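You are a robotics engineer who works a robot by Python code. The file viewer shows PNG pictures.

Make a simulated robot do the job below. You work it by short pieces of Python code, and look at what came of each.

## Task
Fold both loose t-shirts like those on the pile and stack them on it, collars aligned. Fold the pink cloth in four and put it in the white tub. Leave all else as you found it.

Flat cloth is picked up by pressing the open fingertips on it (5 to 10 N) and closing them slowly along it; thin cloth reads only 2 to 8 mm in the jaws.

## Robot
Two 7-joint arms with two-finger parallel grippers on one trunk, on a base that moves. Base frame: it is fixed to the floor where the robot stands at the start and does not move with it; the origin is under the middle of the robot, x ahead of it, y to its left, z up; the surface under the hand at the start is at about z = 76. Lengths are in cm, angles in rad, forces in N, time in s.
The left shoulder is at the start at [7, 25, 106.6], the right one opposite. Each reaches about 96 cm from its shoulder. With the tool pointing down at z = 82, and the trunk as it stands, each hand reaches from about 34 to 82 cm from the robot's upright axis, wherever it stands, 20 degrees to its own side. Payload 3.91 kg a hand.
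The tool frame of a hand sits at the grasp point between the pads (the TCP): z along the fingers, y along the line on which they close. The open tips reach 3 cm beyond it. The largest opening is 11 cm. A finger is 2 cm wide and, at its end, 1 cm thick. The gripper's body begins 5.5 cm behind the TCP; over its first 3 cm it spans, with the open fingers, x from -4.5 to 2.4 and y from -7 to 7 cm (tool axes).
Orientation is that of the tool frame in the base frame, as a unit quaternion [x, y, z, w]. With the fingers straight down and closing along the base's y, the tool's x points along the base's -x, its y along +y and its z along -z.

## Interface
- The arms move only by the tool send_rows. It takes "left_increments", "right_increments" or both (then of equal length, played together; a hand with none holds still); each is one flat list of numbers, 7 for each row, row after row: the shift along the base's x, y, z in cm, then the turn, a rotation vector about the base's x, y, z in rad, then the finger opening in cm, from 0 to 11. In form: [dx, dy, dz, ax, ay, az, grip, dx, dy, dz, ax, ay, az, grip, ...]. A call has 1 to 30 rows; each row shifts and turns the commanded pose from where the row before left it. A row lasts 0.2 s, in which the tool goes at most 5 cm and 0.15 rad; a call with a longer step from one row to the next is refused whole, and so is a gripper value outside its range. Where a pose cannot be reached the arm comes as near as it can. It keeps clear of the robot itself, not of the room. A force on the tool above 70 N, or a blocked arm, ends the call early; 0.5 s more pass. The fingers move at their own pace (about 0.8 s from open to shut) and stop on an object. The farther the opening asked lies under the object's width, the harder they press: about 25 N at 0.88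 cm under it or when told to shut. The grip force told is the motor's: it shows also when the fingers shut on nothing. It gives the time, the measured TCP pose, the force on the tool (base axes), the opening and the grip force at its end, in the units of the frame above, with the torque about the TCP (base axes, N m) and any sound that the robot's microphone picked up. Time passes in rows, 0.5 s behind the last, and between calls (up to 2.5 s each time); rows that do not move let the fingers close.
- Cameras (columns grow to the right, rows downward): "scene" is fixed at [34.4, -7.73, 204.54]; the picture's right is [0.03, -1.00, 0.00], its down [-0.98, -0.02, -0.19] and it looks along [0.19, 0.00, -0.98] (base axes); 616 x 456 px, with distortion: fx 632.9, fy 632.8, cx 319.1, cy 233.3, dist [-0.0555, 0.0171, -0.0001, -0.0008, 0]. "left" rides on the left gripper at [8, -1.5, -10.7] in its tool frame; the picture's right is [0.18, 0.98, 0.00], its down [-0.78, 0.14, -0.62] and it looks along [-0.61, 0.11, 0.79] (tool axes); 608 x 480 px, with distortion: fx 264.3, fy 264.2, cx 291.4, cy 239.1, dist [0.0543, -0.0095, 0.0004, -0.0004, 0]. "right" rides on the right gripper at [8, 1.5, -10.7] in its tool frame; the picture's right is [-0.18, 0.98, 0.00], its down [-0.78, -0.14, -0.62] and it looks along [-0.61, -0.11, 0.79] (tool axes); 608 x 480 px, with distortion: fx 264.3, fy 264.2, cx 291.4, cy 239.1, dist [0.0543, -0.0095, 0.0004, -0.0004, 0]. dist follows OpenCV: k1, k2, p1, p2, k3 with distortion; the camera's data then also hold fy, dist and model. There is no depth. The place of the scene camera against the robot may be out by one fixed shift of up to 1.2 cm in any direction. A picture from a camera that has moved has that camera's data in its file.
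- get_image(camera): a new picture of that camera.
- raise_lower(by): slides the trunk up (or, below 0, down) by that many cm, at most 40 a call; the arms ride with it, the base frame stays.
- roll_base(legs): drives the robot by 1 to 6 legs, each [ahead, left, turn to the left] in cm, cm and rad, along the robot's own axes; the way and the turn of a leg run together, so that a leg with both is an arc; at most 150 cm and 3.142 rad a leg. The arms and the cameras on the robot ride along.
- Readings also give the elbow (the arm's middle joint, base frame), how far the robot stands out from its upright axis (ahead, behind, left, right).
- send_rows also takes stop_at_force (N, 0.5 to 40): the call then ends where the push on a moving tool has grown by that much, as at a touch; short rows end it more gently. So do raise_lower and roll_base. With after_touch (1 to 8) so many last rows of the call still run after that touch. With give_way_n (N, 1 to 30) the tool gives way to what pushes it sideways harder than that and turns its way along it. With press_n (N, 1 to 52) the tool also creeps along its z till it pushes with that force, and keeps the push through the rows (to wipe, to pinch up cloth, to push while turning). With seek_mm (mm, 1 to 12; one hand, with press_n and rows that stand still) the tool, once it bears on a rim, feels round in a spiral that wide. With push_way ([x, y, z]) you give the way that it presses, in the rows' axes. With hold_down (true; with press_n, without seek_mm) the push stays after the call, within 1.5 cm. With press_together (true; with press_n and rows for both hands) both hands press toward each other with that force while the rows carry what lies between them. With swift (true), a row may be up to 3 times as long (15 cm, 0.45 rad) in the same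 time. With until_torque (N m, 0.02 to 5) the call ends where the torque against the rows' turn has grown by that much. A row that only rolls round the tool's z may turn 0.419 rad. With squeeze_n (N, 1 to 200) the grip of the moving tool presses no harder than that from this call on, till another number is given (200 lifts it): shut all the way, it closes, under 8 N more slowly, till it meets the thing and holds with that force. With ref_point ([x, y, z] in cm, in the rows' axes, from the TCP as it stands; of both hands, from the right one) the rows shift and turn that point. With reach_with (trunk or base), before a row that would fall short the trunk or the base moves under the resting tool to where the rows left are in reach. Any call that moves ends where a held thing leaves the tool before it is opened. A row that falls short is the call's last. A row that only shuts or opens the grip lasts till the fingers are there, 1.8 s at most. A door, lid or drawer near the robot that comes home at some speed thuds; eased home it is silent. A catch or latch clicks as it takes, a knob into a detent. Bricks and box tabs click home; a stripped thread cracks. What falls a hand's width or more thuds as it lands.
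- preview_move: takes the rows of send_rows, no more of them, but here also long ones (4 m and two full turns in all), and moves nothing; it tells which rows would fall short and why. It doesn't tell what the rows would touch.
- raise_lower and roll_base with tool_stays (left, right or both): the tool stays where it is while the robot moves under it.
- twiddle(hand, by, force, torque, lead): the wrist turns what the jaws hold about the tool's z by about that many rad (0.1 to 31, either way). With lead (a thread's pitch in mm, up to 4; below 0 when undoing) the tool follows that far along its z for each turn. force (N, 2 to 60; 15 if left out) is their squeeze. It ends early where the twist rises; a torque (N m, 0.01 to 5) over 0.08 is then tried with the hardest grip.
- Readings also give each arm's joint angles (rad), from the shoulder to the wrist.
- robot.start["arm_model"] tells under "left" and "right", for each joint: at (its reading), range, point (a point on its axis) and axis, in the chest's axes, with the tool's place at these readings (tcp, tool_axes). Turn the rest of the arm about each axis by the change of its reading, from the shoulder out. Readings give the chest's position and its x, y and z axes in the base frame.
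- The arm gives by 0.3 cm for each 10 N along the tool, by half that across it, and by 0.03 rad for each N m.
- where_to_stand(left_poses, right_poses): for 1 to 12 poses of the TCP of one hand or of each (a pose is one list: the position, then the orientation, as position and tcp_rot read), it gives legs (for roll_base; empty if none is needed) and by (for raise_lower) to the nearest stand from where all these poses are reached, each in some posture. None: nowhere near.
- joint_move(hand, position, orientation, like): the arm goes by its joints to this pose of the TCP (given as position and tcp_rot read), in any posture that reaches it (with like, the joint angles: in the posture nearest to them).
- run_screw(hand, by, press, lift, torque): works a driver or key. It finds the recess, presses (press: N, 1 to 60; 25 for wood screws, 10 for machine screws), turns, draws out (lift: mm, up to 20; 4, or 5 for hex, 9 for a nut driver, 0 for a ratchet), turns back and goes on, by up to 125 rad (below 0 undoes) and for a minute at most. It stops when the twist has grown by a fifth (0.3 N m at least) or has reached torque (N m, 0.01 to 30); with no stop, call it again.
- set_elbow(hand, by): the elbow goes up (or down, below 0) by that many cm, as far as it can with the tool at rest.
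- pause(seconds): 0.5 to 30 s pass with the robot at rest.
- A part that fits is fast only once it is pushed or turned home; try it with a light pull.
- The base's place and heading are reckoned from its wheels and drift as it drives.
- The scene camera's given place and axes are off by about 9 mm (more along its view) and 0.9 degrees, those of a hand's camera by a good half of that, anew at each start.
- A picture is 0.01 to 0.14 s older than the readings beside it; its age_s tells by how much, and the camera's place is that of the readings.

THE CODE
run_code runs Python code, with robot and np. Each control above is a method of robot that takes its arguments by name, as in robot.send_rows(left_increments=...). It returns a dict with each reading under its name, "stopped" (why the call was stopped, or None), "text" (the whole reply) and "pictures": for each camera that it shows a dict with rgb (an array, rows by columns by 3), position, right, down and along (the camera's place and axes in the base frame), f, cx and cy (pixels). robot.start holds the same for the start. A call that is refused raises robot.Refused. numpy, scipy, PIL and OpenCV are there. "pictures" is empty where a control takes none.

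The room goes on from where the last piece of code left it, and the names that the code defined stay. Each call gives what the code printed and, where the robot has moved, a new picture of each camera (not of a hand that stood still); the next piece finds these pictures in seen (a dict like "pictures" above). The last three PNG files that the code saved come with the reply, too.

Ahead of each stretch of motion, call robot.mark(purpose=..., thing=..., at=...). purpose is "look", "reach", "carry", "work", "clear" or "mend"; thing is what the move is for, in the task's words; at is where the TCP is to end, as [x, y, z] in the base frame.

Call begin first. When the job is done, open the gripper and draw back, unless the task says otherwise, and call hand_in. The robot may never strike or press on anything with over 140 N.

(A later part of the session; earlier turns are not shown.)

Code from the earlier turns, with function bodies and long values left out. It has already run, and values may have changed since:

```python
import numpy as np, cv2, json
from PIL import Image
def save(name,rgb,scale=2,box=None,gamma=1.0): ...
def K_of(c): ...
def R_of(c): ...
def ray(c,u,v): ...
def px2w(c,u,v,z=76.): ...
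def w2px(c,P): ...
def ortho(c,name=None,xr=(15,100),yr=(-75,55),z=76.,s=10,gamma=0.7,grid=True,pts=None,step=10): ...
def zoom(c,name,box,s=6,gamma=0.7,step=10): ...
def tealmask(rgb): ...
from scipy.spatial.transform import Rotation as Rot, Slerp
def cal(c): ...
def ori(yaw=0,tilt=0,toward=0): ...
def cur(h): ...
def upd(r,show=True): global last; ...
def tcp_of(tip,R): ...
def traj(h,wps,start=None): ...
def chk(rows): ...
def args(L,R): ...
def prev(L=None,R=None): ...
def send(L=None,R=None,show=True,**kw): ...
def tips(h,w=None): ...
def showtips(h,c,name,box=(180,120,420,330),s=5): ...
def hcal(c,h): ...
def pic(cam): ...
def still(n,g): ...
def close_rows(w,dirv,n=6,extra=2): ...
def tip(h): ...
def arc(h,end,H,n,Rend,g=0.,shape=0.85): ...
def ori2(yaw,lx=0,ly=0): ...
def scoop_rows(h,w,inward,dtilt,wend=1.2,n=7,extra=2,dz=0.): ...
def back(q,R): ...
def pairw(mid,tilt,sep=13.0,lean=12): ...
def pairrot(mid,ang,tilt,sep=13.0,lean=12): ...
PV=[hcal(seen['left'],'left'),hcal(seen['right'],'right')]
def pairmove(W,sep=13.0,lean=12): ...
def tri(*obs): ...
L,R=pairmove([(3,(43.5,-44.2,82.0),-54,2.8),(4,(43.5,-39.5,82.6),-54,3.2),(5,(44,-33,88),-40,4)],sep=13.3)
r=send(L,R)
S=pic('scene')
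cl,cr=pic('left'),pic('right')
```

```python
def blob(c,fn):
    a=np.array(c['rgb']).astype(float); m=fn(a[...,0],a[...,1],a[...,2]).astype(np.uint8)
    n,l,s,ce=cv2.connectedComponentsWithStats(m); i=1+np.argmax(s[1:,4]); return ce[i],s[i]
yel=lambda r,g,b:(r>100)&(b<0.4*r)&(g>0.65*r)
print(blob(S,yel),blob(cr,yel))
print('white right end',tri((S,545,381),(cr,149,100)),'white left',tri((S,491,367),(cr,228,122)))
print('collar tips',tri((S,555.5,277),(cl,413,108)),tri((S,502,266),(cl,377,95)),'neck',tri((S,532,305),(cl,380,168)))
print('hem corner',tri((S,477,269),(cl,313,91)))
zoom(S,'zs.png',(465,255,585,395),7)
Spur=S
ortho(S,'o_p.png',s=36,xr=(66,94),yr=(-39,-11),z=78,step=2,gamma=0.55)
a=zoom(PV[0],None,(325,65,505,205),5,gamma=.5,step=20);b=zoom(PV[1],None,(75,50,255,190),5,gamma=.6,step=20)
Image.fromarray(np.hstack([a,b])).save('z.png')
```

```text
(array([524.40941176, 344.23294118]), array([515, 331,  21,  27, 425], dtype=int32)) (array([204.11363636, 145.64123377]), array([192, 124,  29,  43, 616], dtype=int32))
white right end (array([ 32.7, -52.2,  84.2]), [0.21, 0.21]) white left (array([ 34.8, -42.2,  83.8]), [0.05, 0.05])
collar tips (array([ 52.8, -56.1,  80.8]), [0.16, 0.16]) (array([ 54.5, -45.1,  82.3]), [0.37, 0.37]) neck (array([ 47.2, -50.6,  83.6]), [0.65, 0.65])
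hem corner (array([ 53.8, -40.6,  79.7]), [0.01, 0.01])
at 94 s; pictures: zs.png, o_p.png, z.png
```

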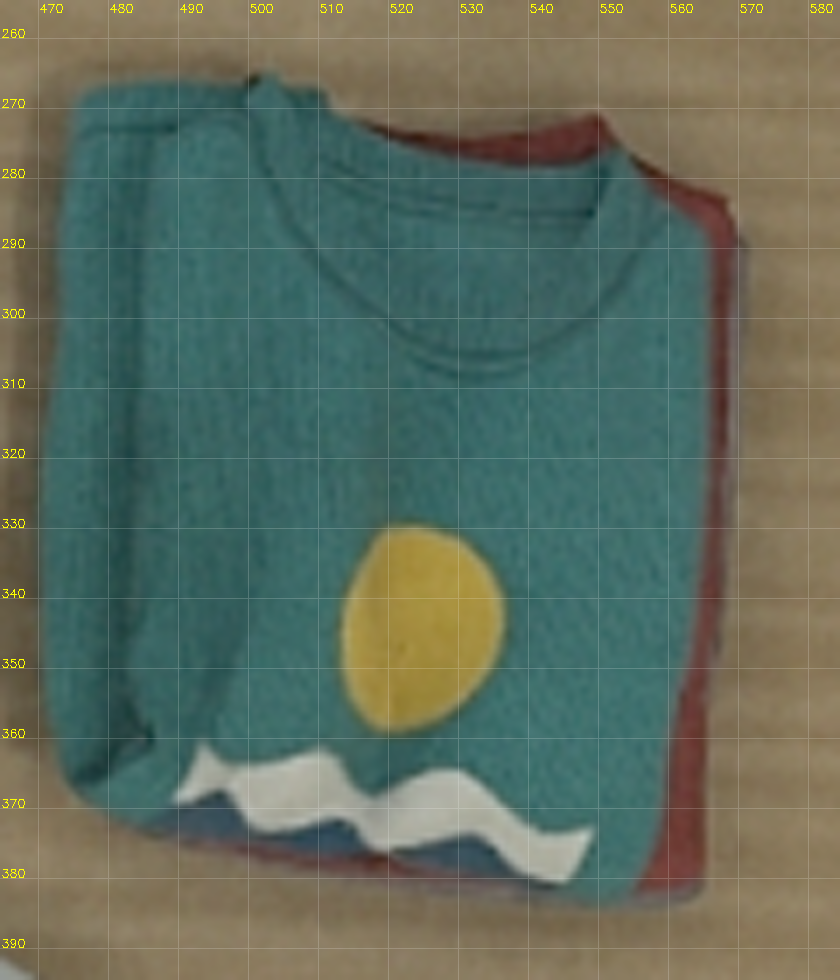

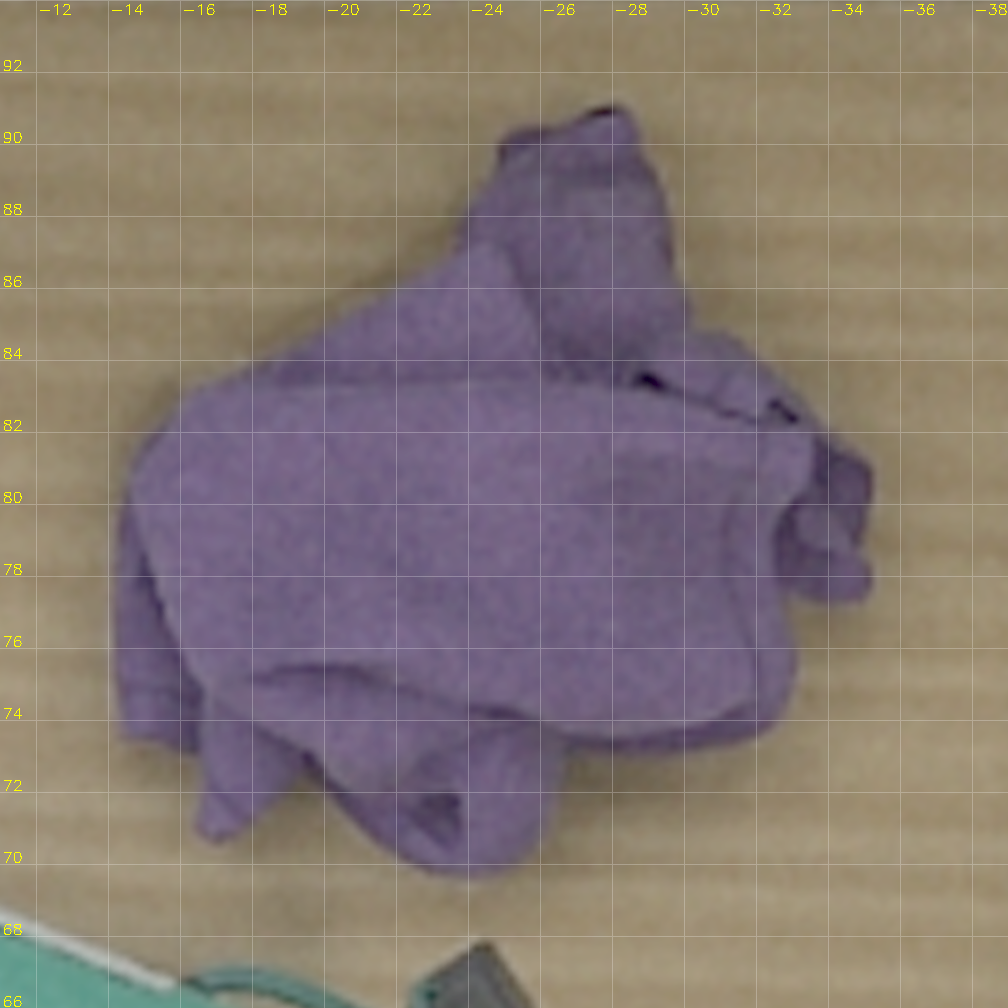

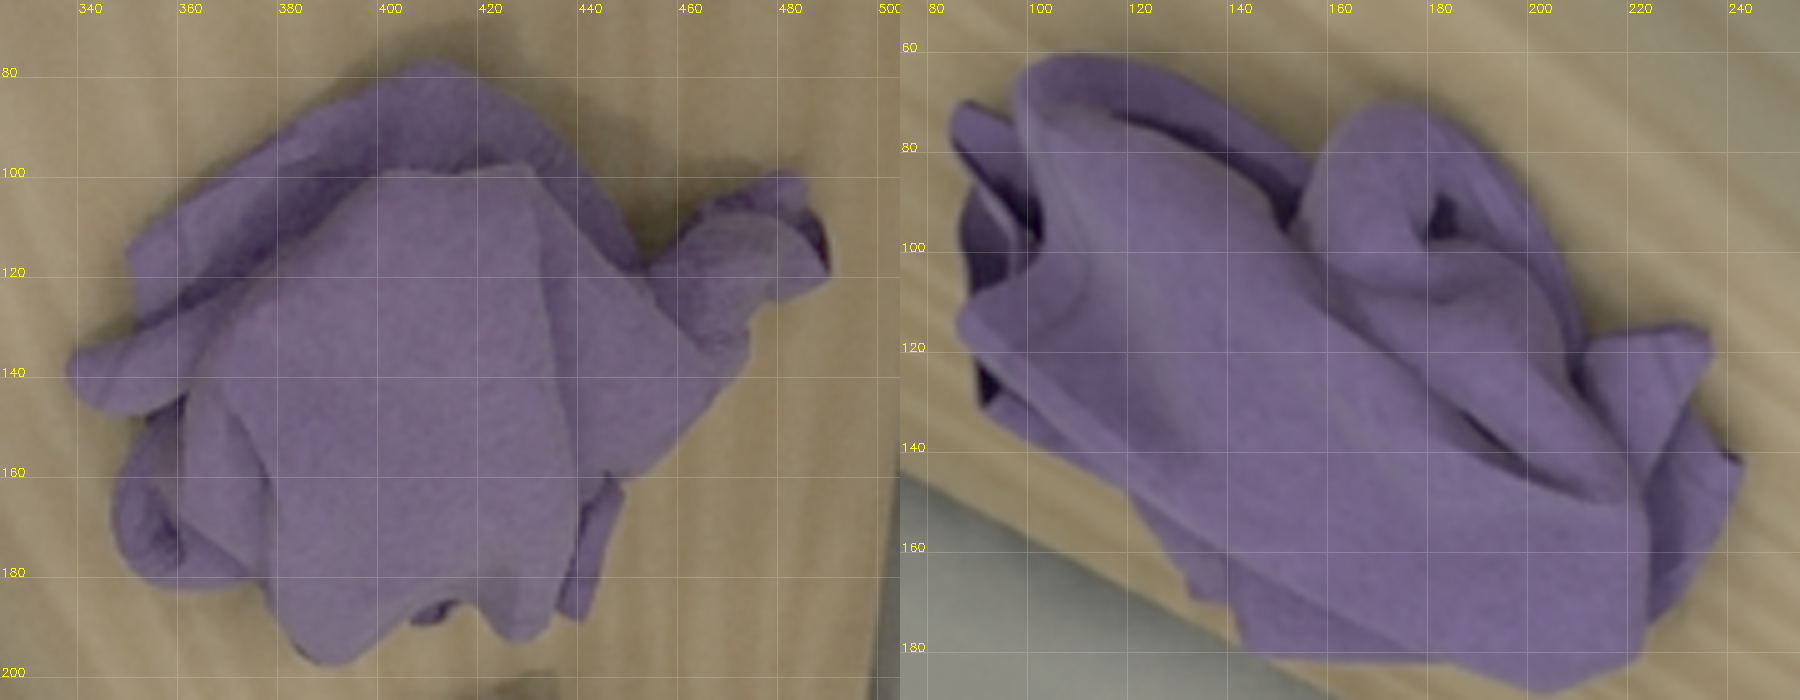

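```python
print('red collar tip',tri((S,550,271),(cl,407,88)),'red near right',tri((S,564,381),(cr,155,68)))
zoom(cr,'zr.png',(130,35,335,255),5,gamma=.6);zoom(cl,'zl.png',(245,60,425,270),5,gamma=.5)
```

```text
red collar tip (array([ 54.1, -55.6,  79.1]), [0.12, 0.12]) red near right (array([ 32.2, -57.9,  79.1]), [0.28, 0.28])
at 94 s; pictures: zr.png, zl.png
```

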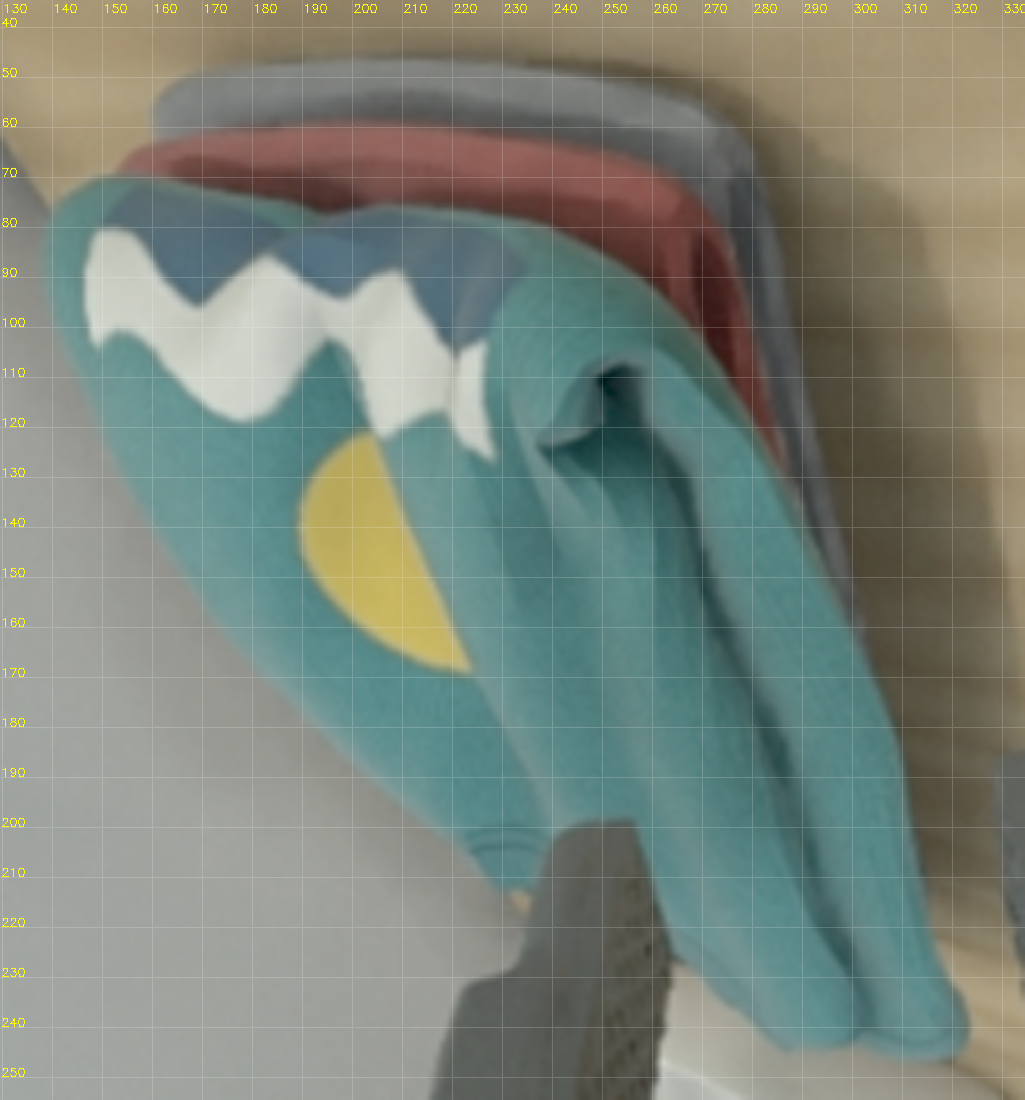

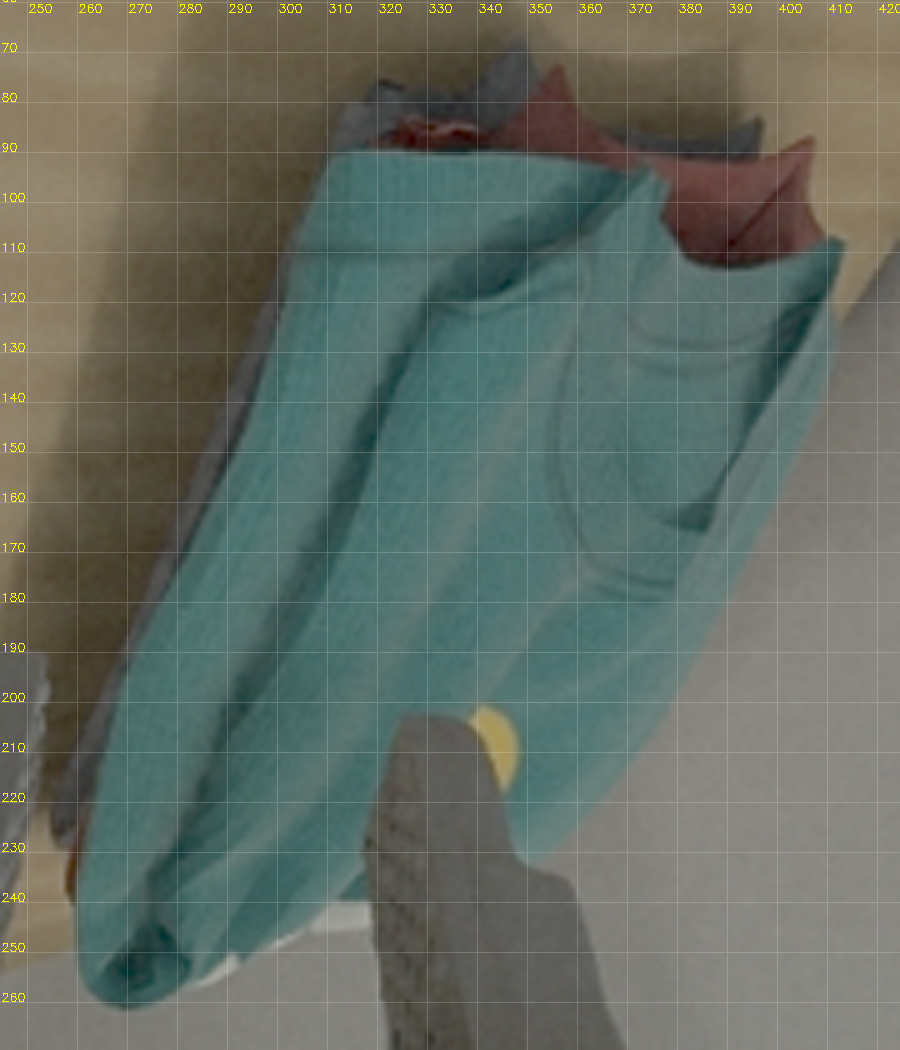

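```python
L=traj('left',[(7,(44,-36,89),ori2(-135,-4,-30),5.5),(8,(35.7,-42.8,86.5),ori2(-90,0,-22),5.5)])
R=traj('right',[(7,(35,-46,89),ori2(42,5,-18),5.5),(8,(34.3,-52.5,86.5),ori2(90,0,3),5.5)])
r=prev(L,R)
if 'every row is in reach' in r['text']:
    robot.mark(purpose="mend",thing="teal t-shirt, take it back to refold the dropped flap",at=[34.3,-52.5,83.6])
    r=send(L,R)
    cl,cr=pic('left'),pic('right')
    a=ortho(cl,None,s=22,xr=(24,54),yr=(-64,-34),z=82.5,step=2,gamma=.55);b=ortho(cr,None,s=22,xr=(24,54),yr=(-64,-34),z=82.5,step=2)
    Image.fromarray(np.hstack([a,b])).save('o.png')
```

```text
[(np.float64(1.63), np.float64(0.104), 15), (np.float64(2.52), np.float64(0.126), 15)]
every row is in reach
t 98.5 stopped: None
  left tcp [ 35.78 -41.71  89.32] tip [ 35.79 -42.81  86.53] F [-0.4, 0.0, 0.2] w 5.57 gf 0.1 elb [55.69, -3.99, 113.6]
  right tcp [ 34.27 -52.6   89.48] tip [ 34.28 -52.44  86.48] F [0.6, 0.1, -0.2] w 5.57 gf 0.1 elb [-1.81, -56.81, 118.31]
at 99 s; pictures: scene, right, left, o.png
```

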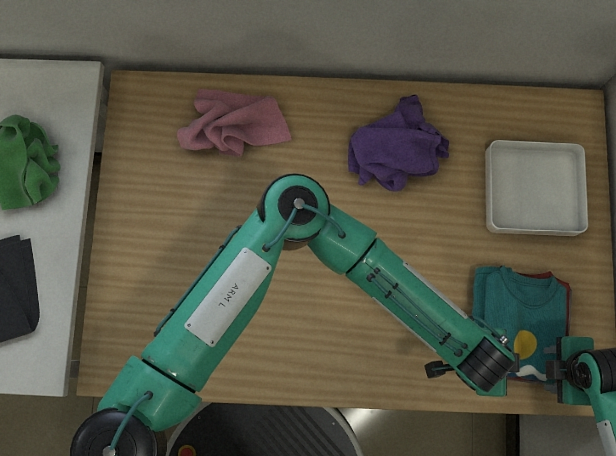

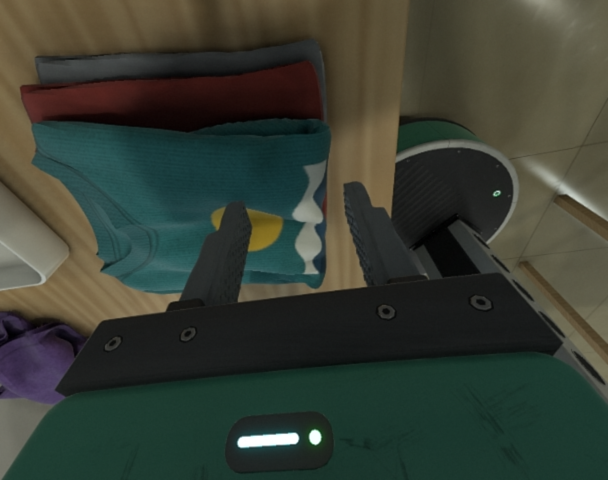

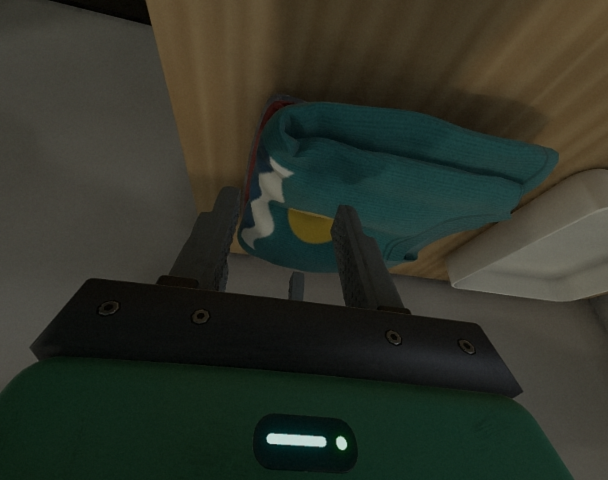

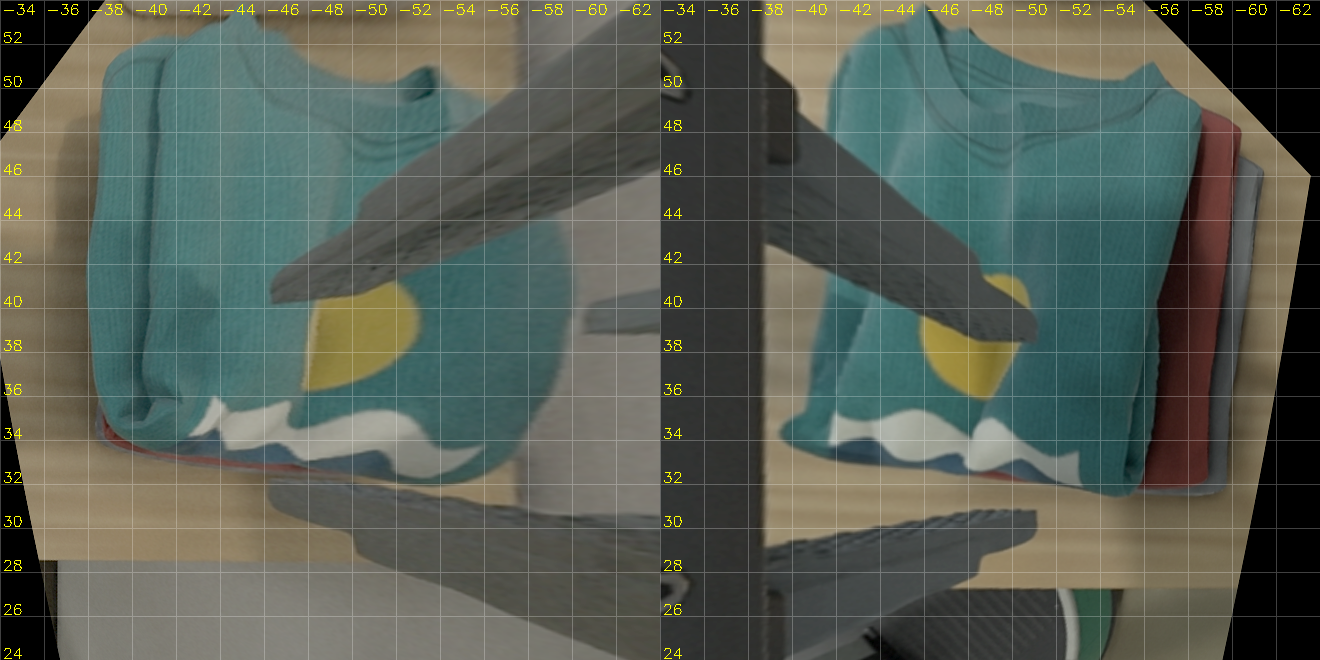

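```python
L=traj('left',[(3,(35.2,-42.6,83.5),None,5.5),(4,(35.2,-42.6,80.8),None,5.5)])
R=traj('right',[(3,(33.6,-52.3,83.5),None,5.5),(4,(33.6,-52.3,80.7),None,5.5)])
r=send(L,R)
r=send(close_rows(5.5,(0.6,0,0),extra=3),close_rows(5.5,(0.6,0,0),extra=3))
cl,cr=pic('left'),pic('right')
Image.fromarray(np.hstack([zoom(cl,None,(170,80,410,300),3,step=0,gamma=.55),zoom(cr,None,(170,80,410,300),3,step=0)])).save('z.png')
```

```text
t 100.3 stopped: None
  left tcp [ 35.05 -41.46  83.82] tip [ 35.07 -42.57  81.03] F [0.7, -0.8, 4.2] w 5.57 gf 0.6 elb [54.9, -4.39, 110.61]
  right tcp [ 33.6  -52.54  84.21] tip [ 33.65 -52.38  81.21] F [0.3, -0.1, 9.9] w 5.57 gf 0.0 elb [-1.6, -56.62, 115.99]
t 102.5 stopped: None
  left tcp [ 36.46 -41.46  83.83] tip [ 36.47 -42.59  81.05] F [-2.9, -0.6, 4.5] w 0.7 gf 12.0 elb [55.4, -3.7, 110.59]
  right tcp [ 34.97 -52.51  84.11] tip [ 34.97 -52.36  81.11] F [-3.5, 0.7, 9.0] w 0.79 gf 11.9 elb [0.0, -56.09, 115.7]
at 103 s; pictures: scene, right, left, z.png
```

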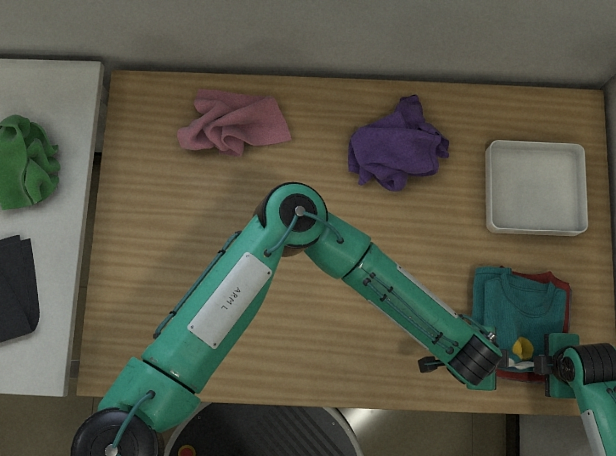

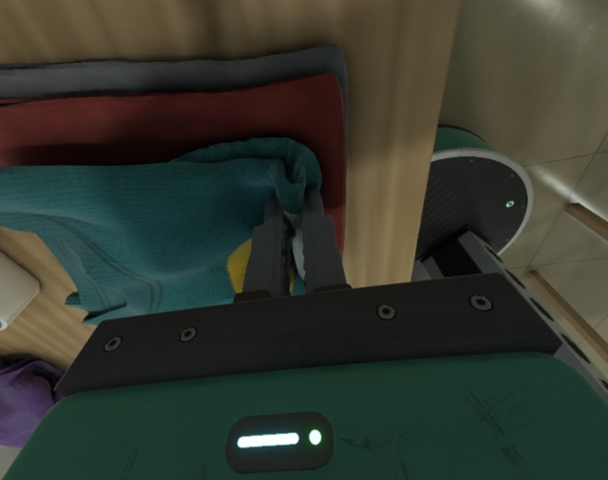

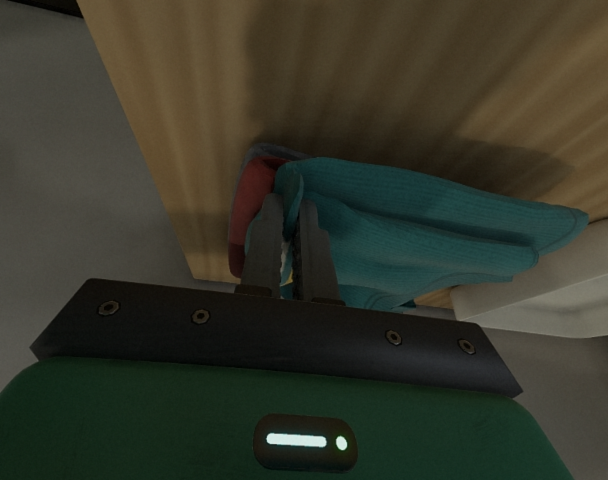

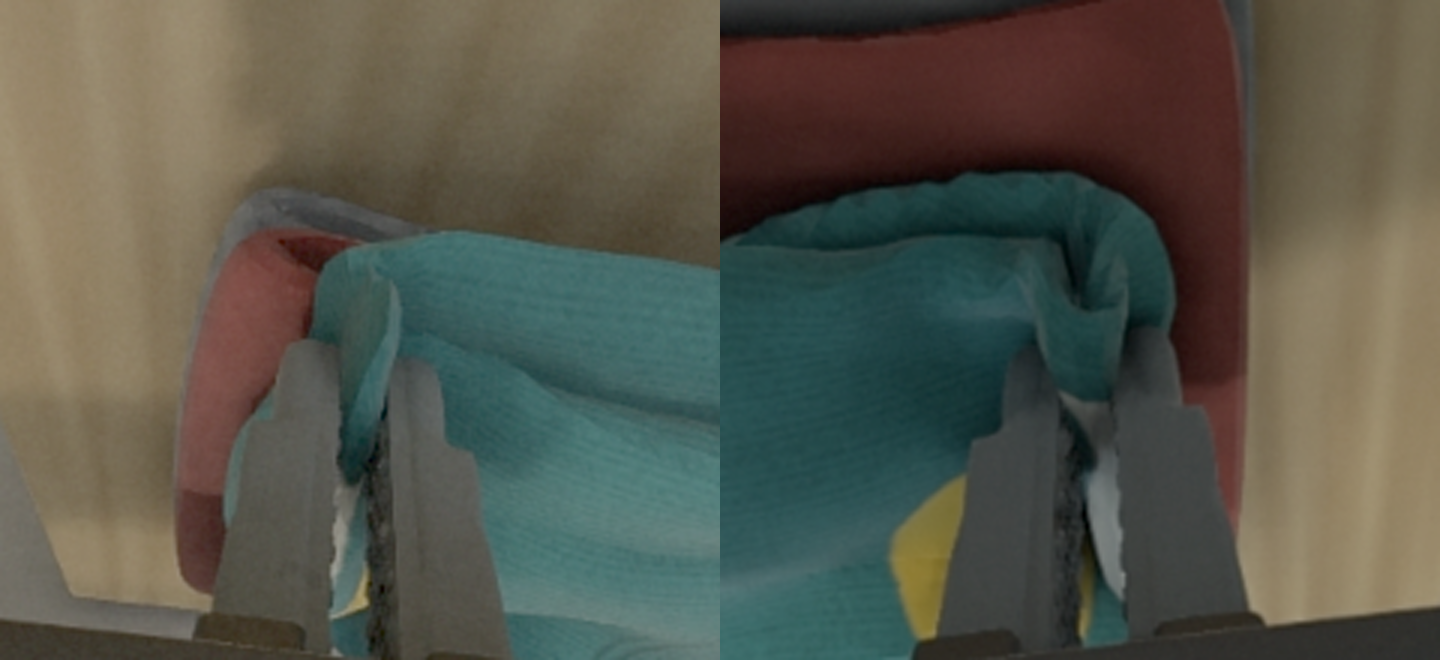

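```python
def pairy(mid,ang,lx,sep,ll,lr):
    "left hand on the +y side; ang turns the pair about z; lx leans the tips toward +x; ll/lr lean the hands outward"
    Rz=Rot.from_euler('z',ang,degrees=True);mid=np.array(mid,float)
    return (mid+Rz.apply([0,sep/2,0]),Rz*ori2(-90,lx,-ll)),(mid+Rz.apply([0,-sep/2,0]),Rz*ori2(90,lx,lr))
def pairymove(W):
    return traj('left',[(w[0],*pairy(*w[1:7])[0],w[7]) for w in W]),traj('right',[(w[0],*pairy(*w[1:7])[1],w[7]) for w in W])
L,R=pairymove([(5,(40,-47.5,88.5),-8,0,10,20,5,0),(6,(47,-46,99.5),-12,0,10,18,8,0),(4,(45,-42,104.5),-26,-3,10,15,11,0),(5,(36,-32.5,105),-45,-10,10,13,13,0)])
r=prev(L,R)
if 'every row is in reach' in r['text']:
    robot.mark(purpose="mend",thing="teal t-shirt, carry it back to the table",at=[36,-32,108])
    r=send(L,R)
```

```text
[(np.float64(2.9), np.float64(0.072), 20), (np.float64(3.67), np.float64(0.072), 20)]
every row is in reach
t 107.6 stopped: None
  left tcp [ 40.49 -28.9  107.69] tip [ 39.67 -29.   104.81] F [-0.2, -0.2, -0.4] w 0.67 gf 10.8 elb [60.21, 5.91, 122.19]
  right tcp [ 32.5  -36.82 107.5 ] tip [ 32.62 -35.99 104.62] F [0.3, 0.1, -0.5] w 0.74 gf 10.6 elb [-2.79, -56.1, 127.29]
at 108 s; pictures: scene, right, left
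```

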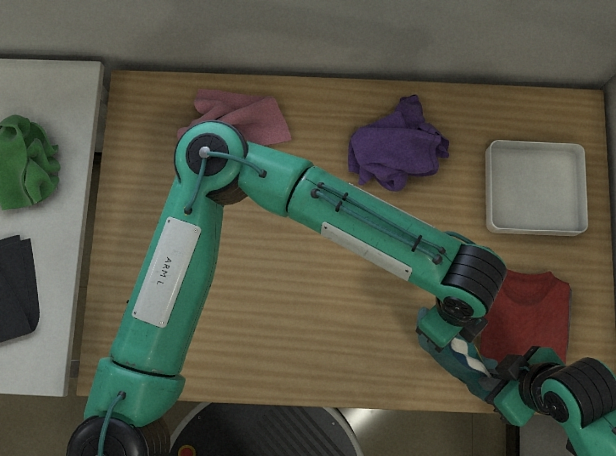

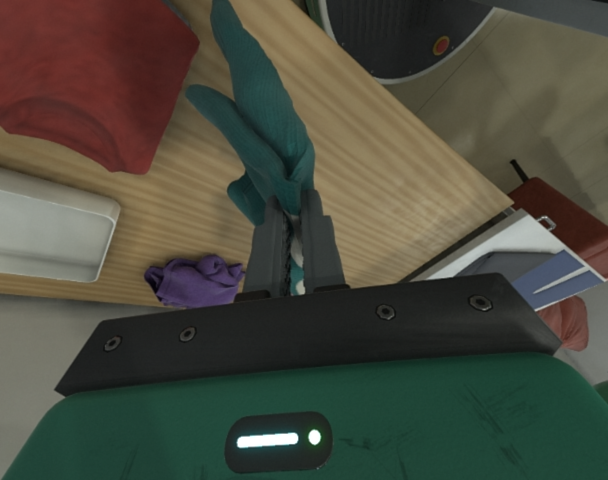

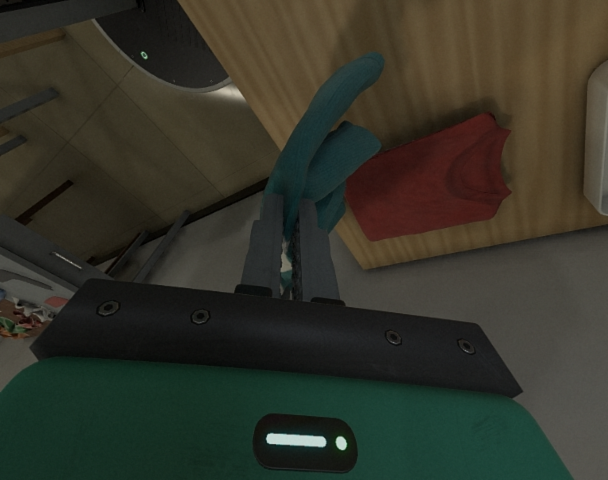

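```python
r=upd(robot.roll_base(legs=[[0,0,0.791]])); print(r['robot x, y, heading'])
S=pic('scene');ortho(S,'o_s.png',s=11,z=76)
cl,cr=pic('left'),pic('right')
```

```text
t 112.7 stopped: None
  left tcp [ 51.53  10.36 107.7 ] tip [ 51.03   9.7  104.82] F [-0.3, -0.5, -0.4] w 0.67 gf 9.6 elb [40.6, 48.8, 122.19]
  right tcp [ 51.6   -0.94 107.5 ] tip [ 51.1   -0.27 104.62] F [0.3, 0.2, -0.6] w 0.74 gf 10.0 elb [40.5, -39.6, 127.3]
[-0.88, 4.18, 0.002]
at 114 s; pictures: scene, right, left, o_s.png
```

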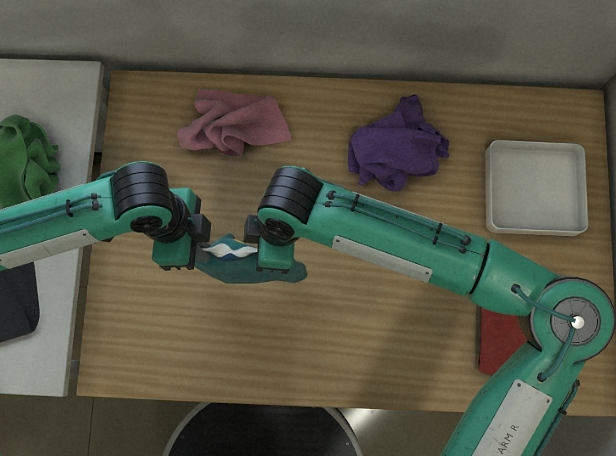

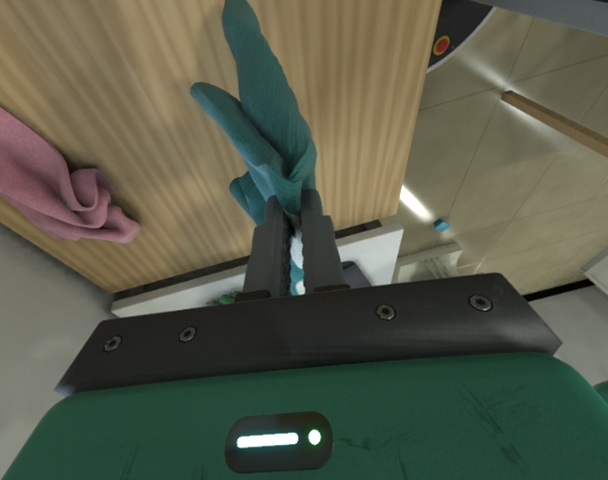

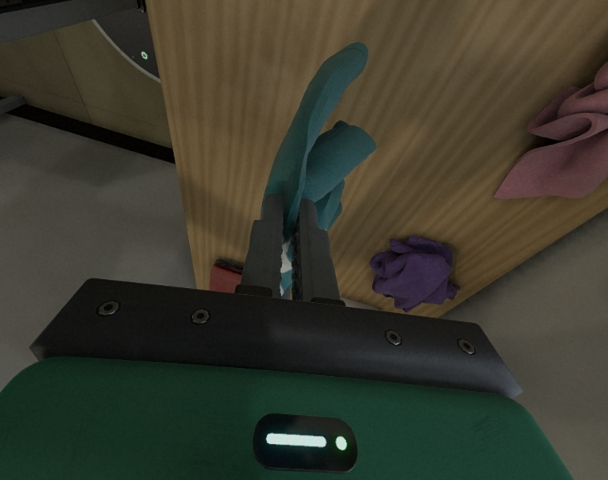

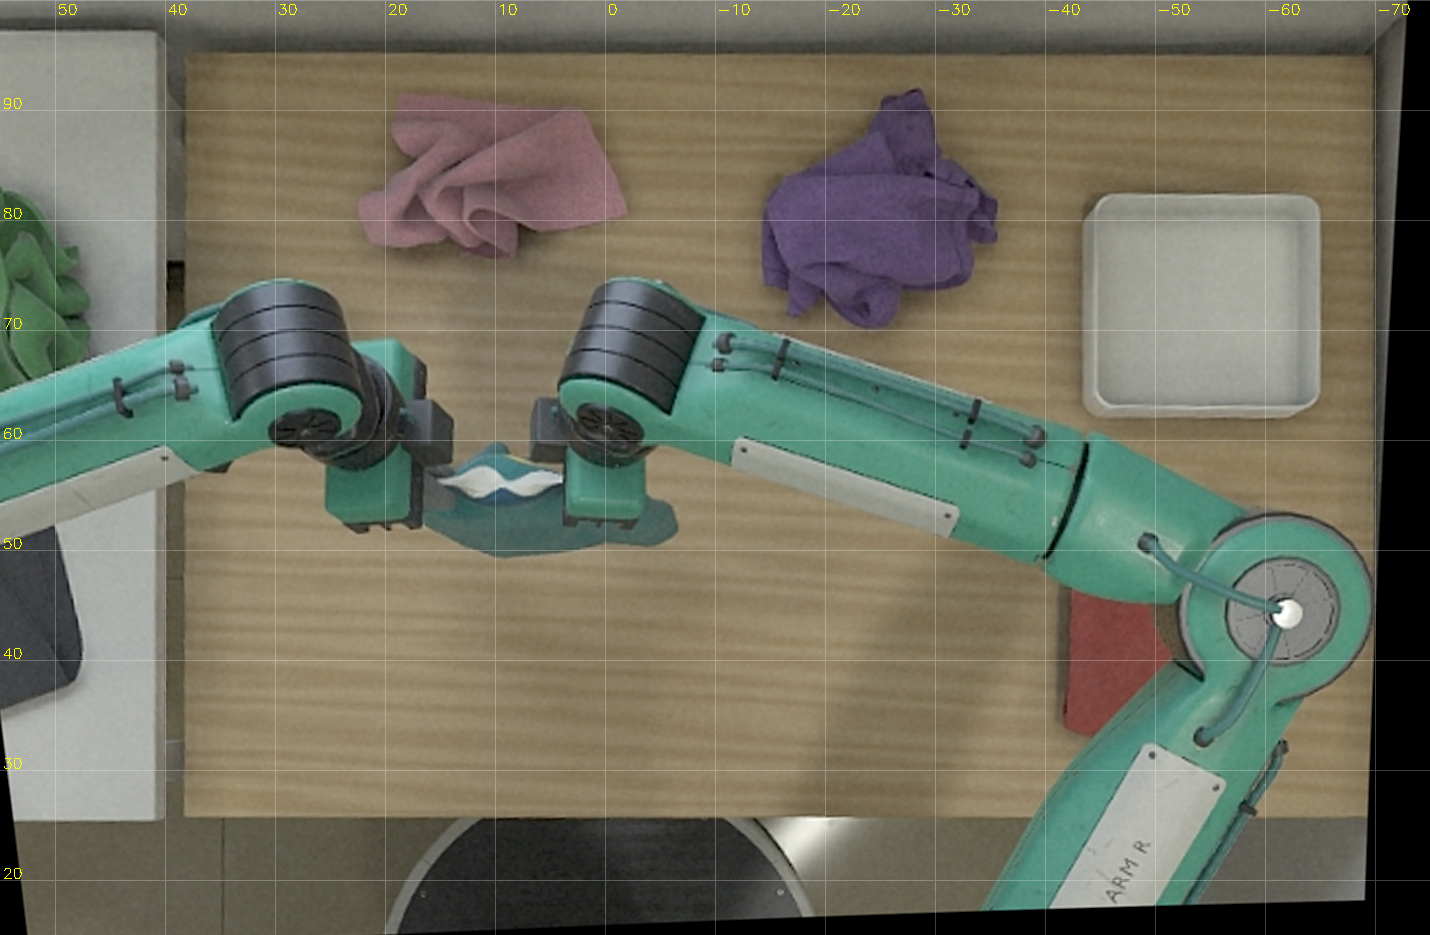

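```python
print('flap tip',tri((S,306,272),(cr,236,2)))
for z in (80,82,84,86): print(z,'collar R',px2w(cr,193,88,z).round(1),'collar L',px2w(cl,374,146,z).round(1),'hem L',px2w(cl,365,48,z).round(1), 'mid',px2w(cr,231,185,z).round(1),px2w(cl,343,185,z).round(1))
Image.fromarray(np.hstack([zoom(cl,None,(240,20,420,260),4,step=20,gamma=.55),zoom(cr,None,(170,0,350,240),4,step=20)])).save('z.png')
```

```text
flap tip (array([51. , -6.8, 86.8]), [0.02, 0.02])
80 collar R [58.2  0.4 80. ] collar L [59.3  2.5 80. ] hem L [53.7 12.7 80. ] mid [58.7 14.9 80. ] [57.4 -5.1 80. ]
82 collar R [57.8 -0.3 82. ] collar L [58.9  3.5 82. ] hem L [53.5 13.1 82. ] mid [58.4 13.5 82. ] [57.1 -3.7 82. ]
84 collar R [57.5 -0.9 84. ] collar L [58.4  4.5 84. ] hem L [53.4 13.6 84. ] mid [58. 12. 84.] [56.8 -2.3 84. ]
86 collar R [57.1 -1.5 86. ] collar L [58.   5.5 86. ] hem L [53.3 14.  86. ] mid [57.6 10.6 86. ] [56.5 -0.8 86. ]
at 114 s; pictures: z.png
```

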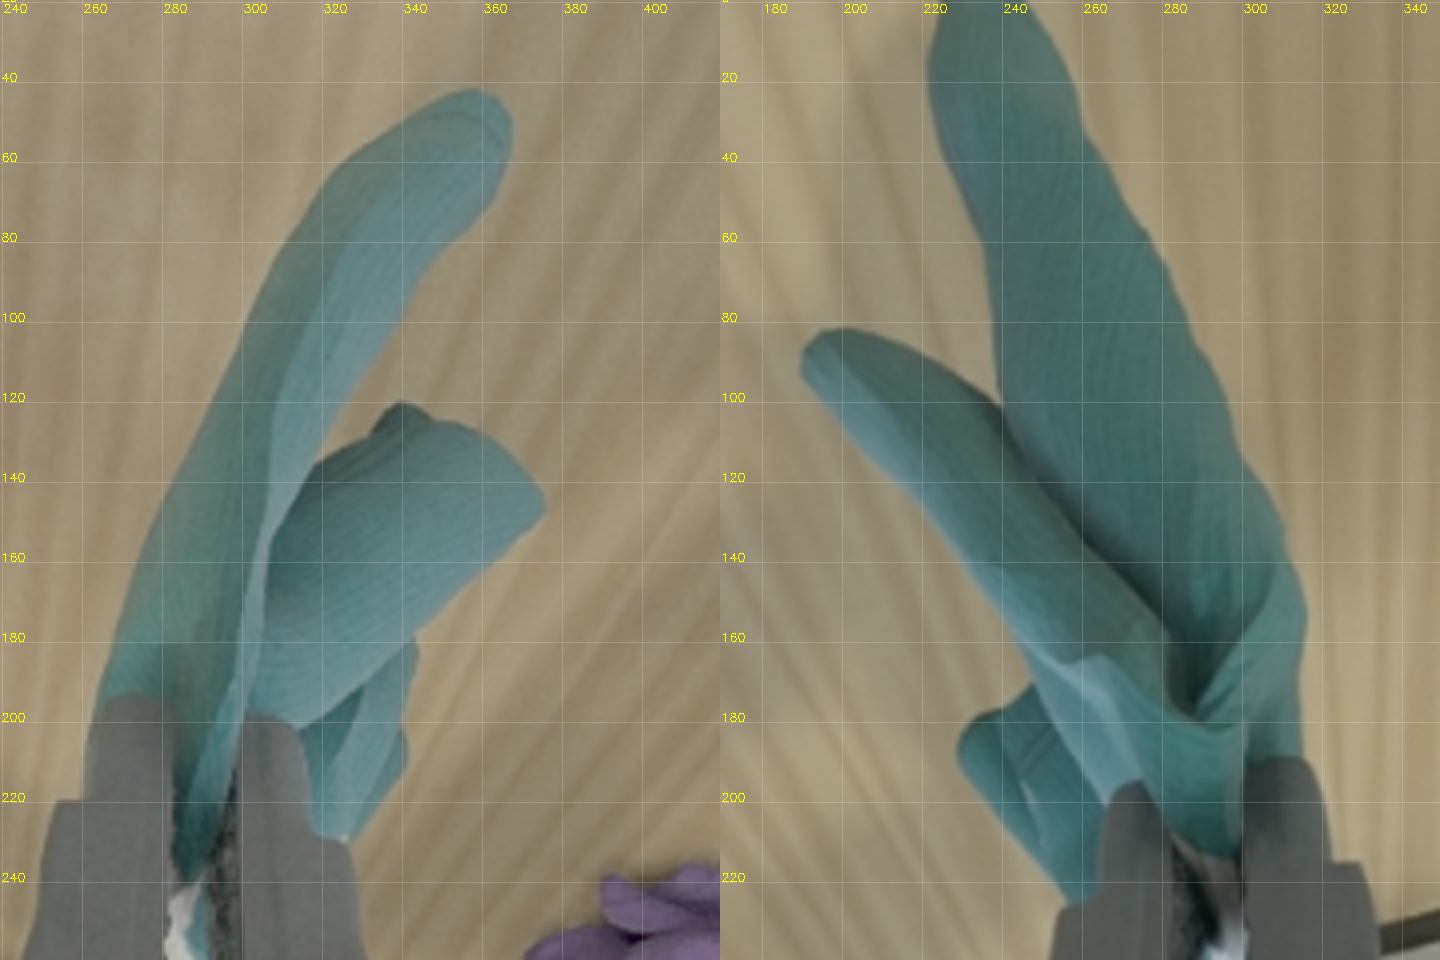

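```python
L,R=pairymove([(7,(28,4.3,104),0,-35,10.3,13,13,0),(3,(19,4,98),0,-42,10.3,13,13,0),(4,(19.5,4,88),0,-45,10.3,13,13,0),(5,(31,4,82),0,-45,10.3,13,13,0),(9,(49.5,4,79.8),0,-45,10.3,13,13,0)])
r=prev(L,R)
if 'every row is in reach' in r['text']:
    robot.mark(purpose="mend",thing="teal t-shirt, lay it on the table",at=[52,4,82])
    r=send(L,R)
    S=pic('scene');ortho(S,'o_s.png',s=16,xr=(18,68),yr=(-25,30),step=5,z=77)
```

```text
[(np.float64(4.29), np.float64(0.062), 28), (np.float64(4.3), np.float64(0.063), 28)]
every row is in reach
t 121.0 stopped: None
  left tcp [51.65  9.95 81.8 ] tip [49.58  9.29 79.73] F [0.0, -0.4, -0.3] w 0.67 gf 10.0 elb [42.01, 41.61, 106.42]
  right tcp [51.65 -1.74 81.84] tip [49.59 -1.07 79.77] F [1.1, 0.5, -0.4] w 0.72 gf 10.5 elb [43.39, -32.9, 109.9]
at 121 s; pictures: scene, right, left, o_s.png
```

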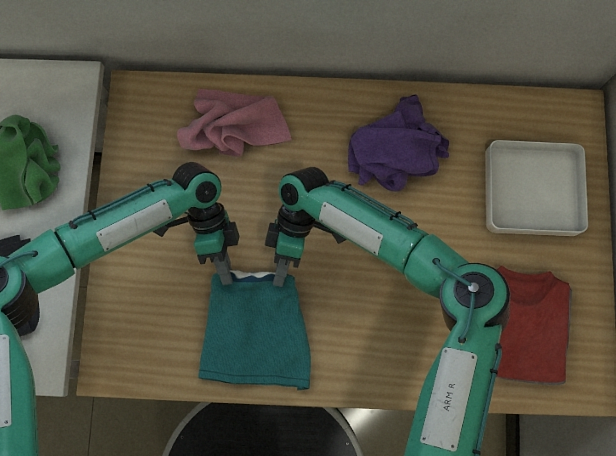

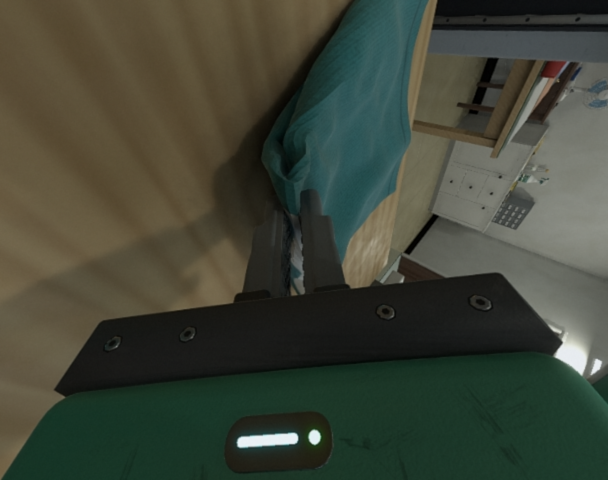

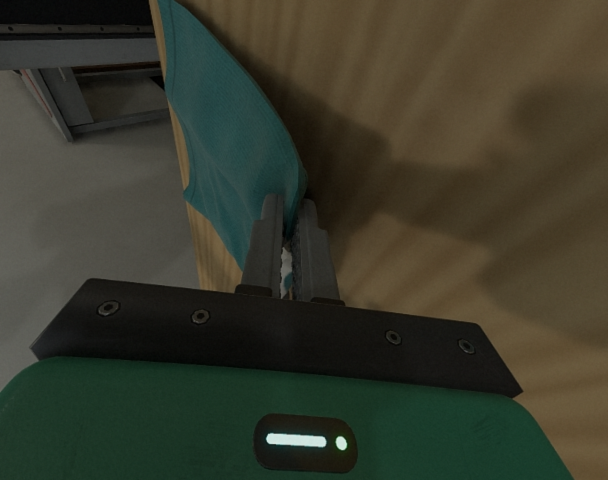

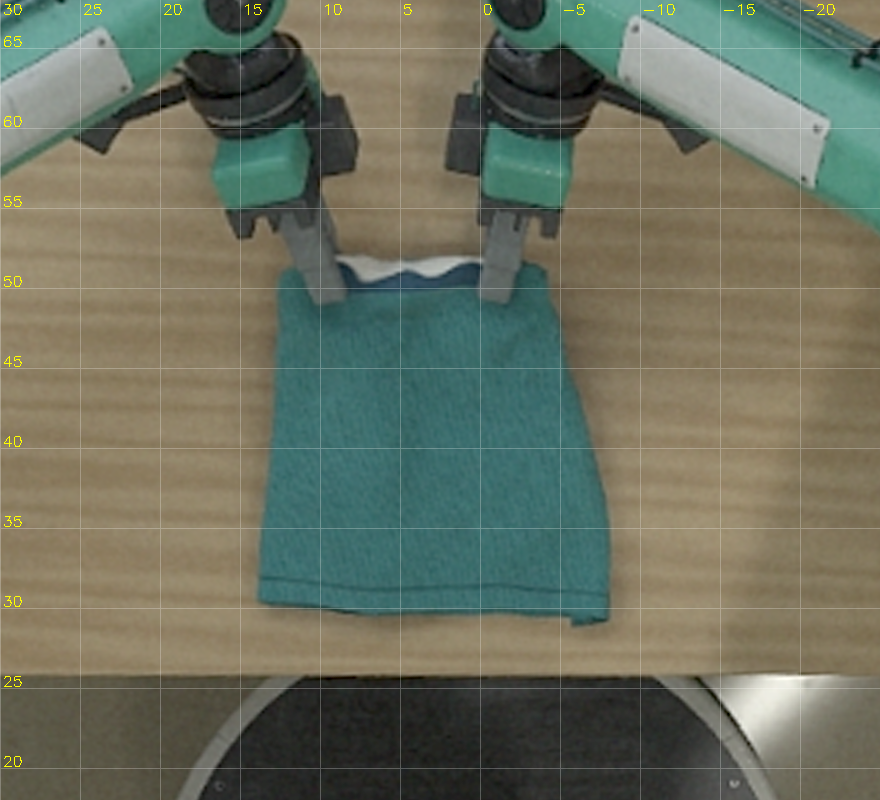

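```python
L,R=pairymove([(3,(49.7,4,79.8),0,-45,10.3,13,13,2.8),(3,(53.5,4,80.8),0,-42,10.5,13,13,3.2),(4,(52,3.8,86),0,-25,13,12,12,3.2),(6,(36,3.2,85),0,0,17.5,6,6,3.2),(3,(31.2,3.0,81),0,3,18.4,4,4,3.2)])
r=prev(L,R)
if 'every row is in reach' in r['text']:
    robot.mark(purpose="mend",thing="teal t-shirt, reach for the hem corners",at=[31,-6,79])
    r=send(L,R)
    S=pic('scene');ortho(S,'o_s.png',s=16,xr=(18,68),yr=(-25,30),step=5,z=77)
    cl,cr=pic('left'),pic('right')
    a=ortho(cl,None,s=22,xr=(22,56),yr=(-12,20),z=76.5,step=2,gamma=.55);b=ortho(cr,None,s=22,xr=(22,56),yr=(-12,20),z=76.5,step=2)
    Image.fromarray(np.hstack([a,b])).save('o.png')
```

```text
[(np.float64(3.61), np.float64(0.075), 19), (np.float64(3.63), np.float64(0.075), 19)]
every row is in reach
t 125.3 stopped: None
  left tcp [31.06 12.39 83.93] tip [31.21 12.17 80.94] F [-0.1, -0.5, -0.2] w 3.07 gf 0.1 elb [40.09, 48.5, 110.9]
  right tcp [30.93 -6.48 83.94] tip [31.08 -6.25 80.95] F [0.3, 0.2, -0.2] w 3.24 gf 0.0 elb [41.29, -40.1, 117.19]
at 125 s; pictures: scene, right, left, o_s.png, o.png
```

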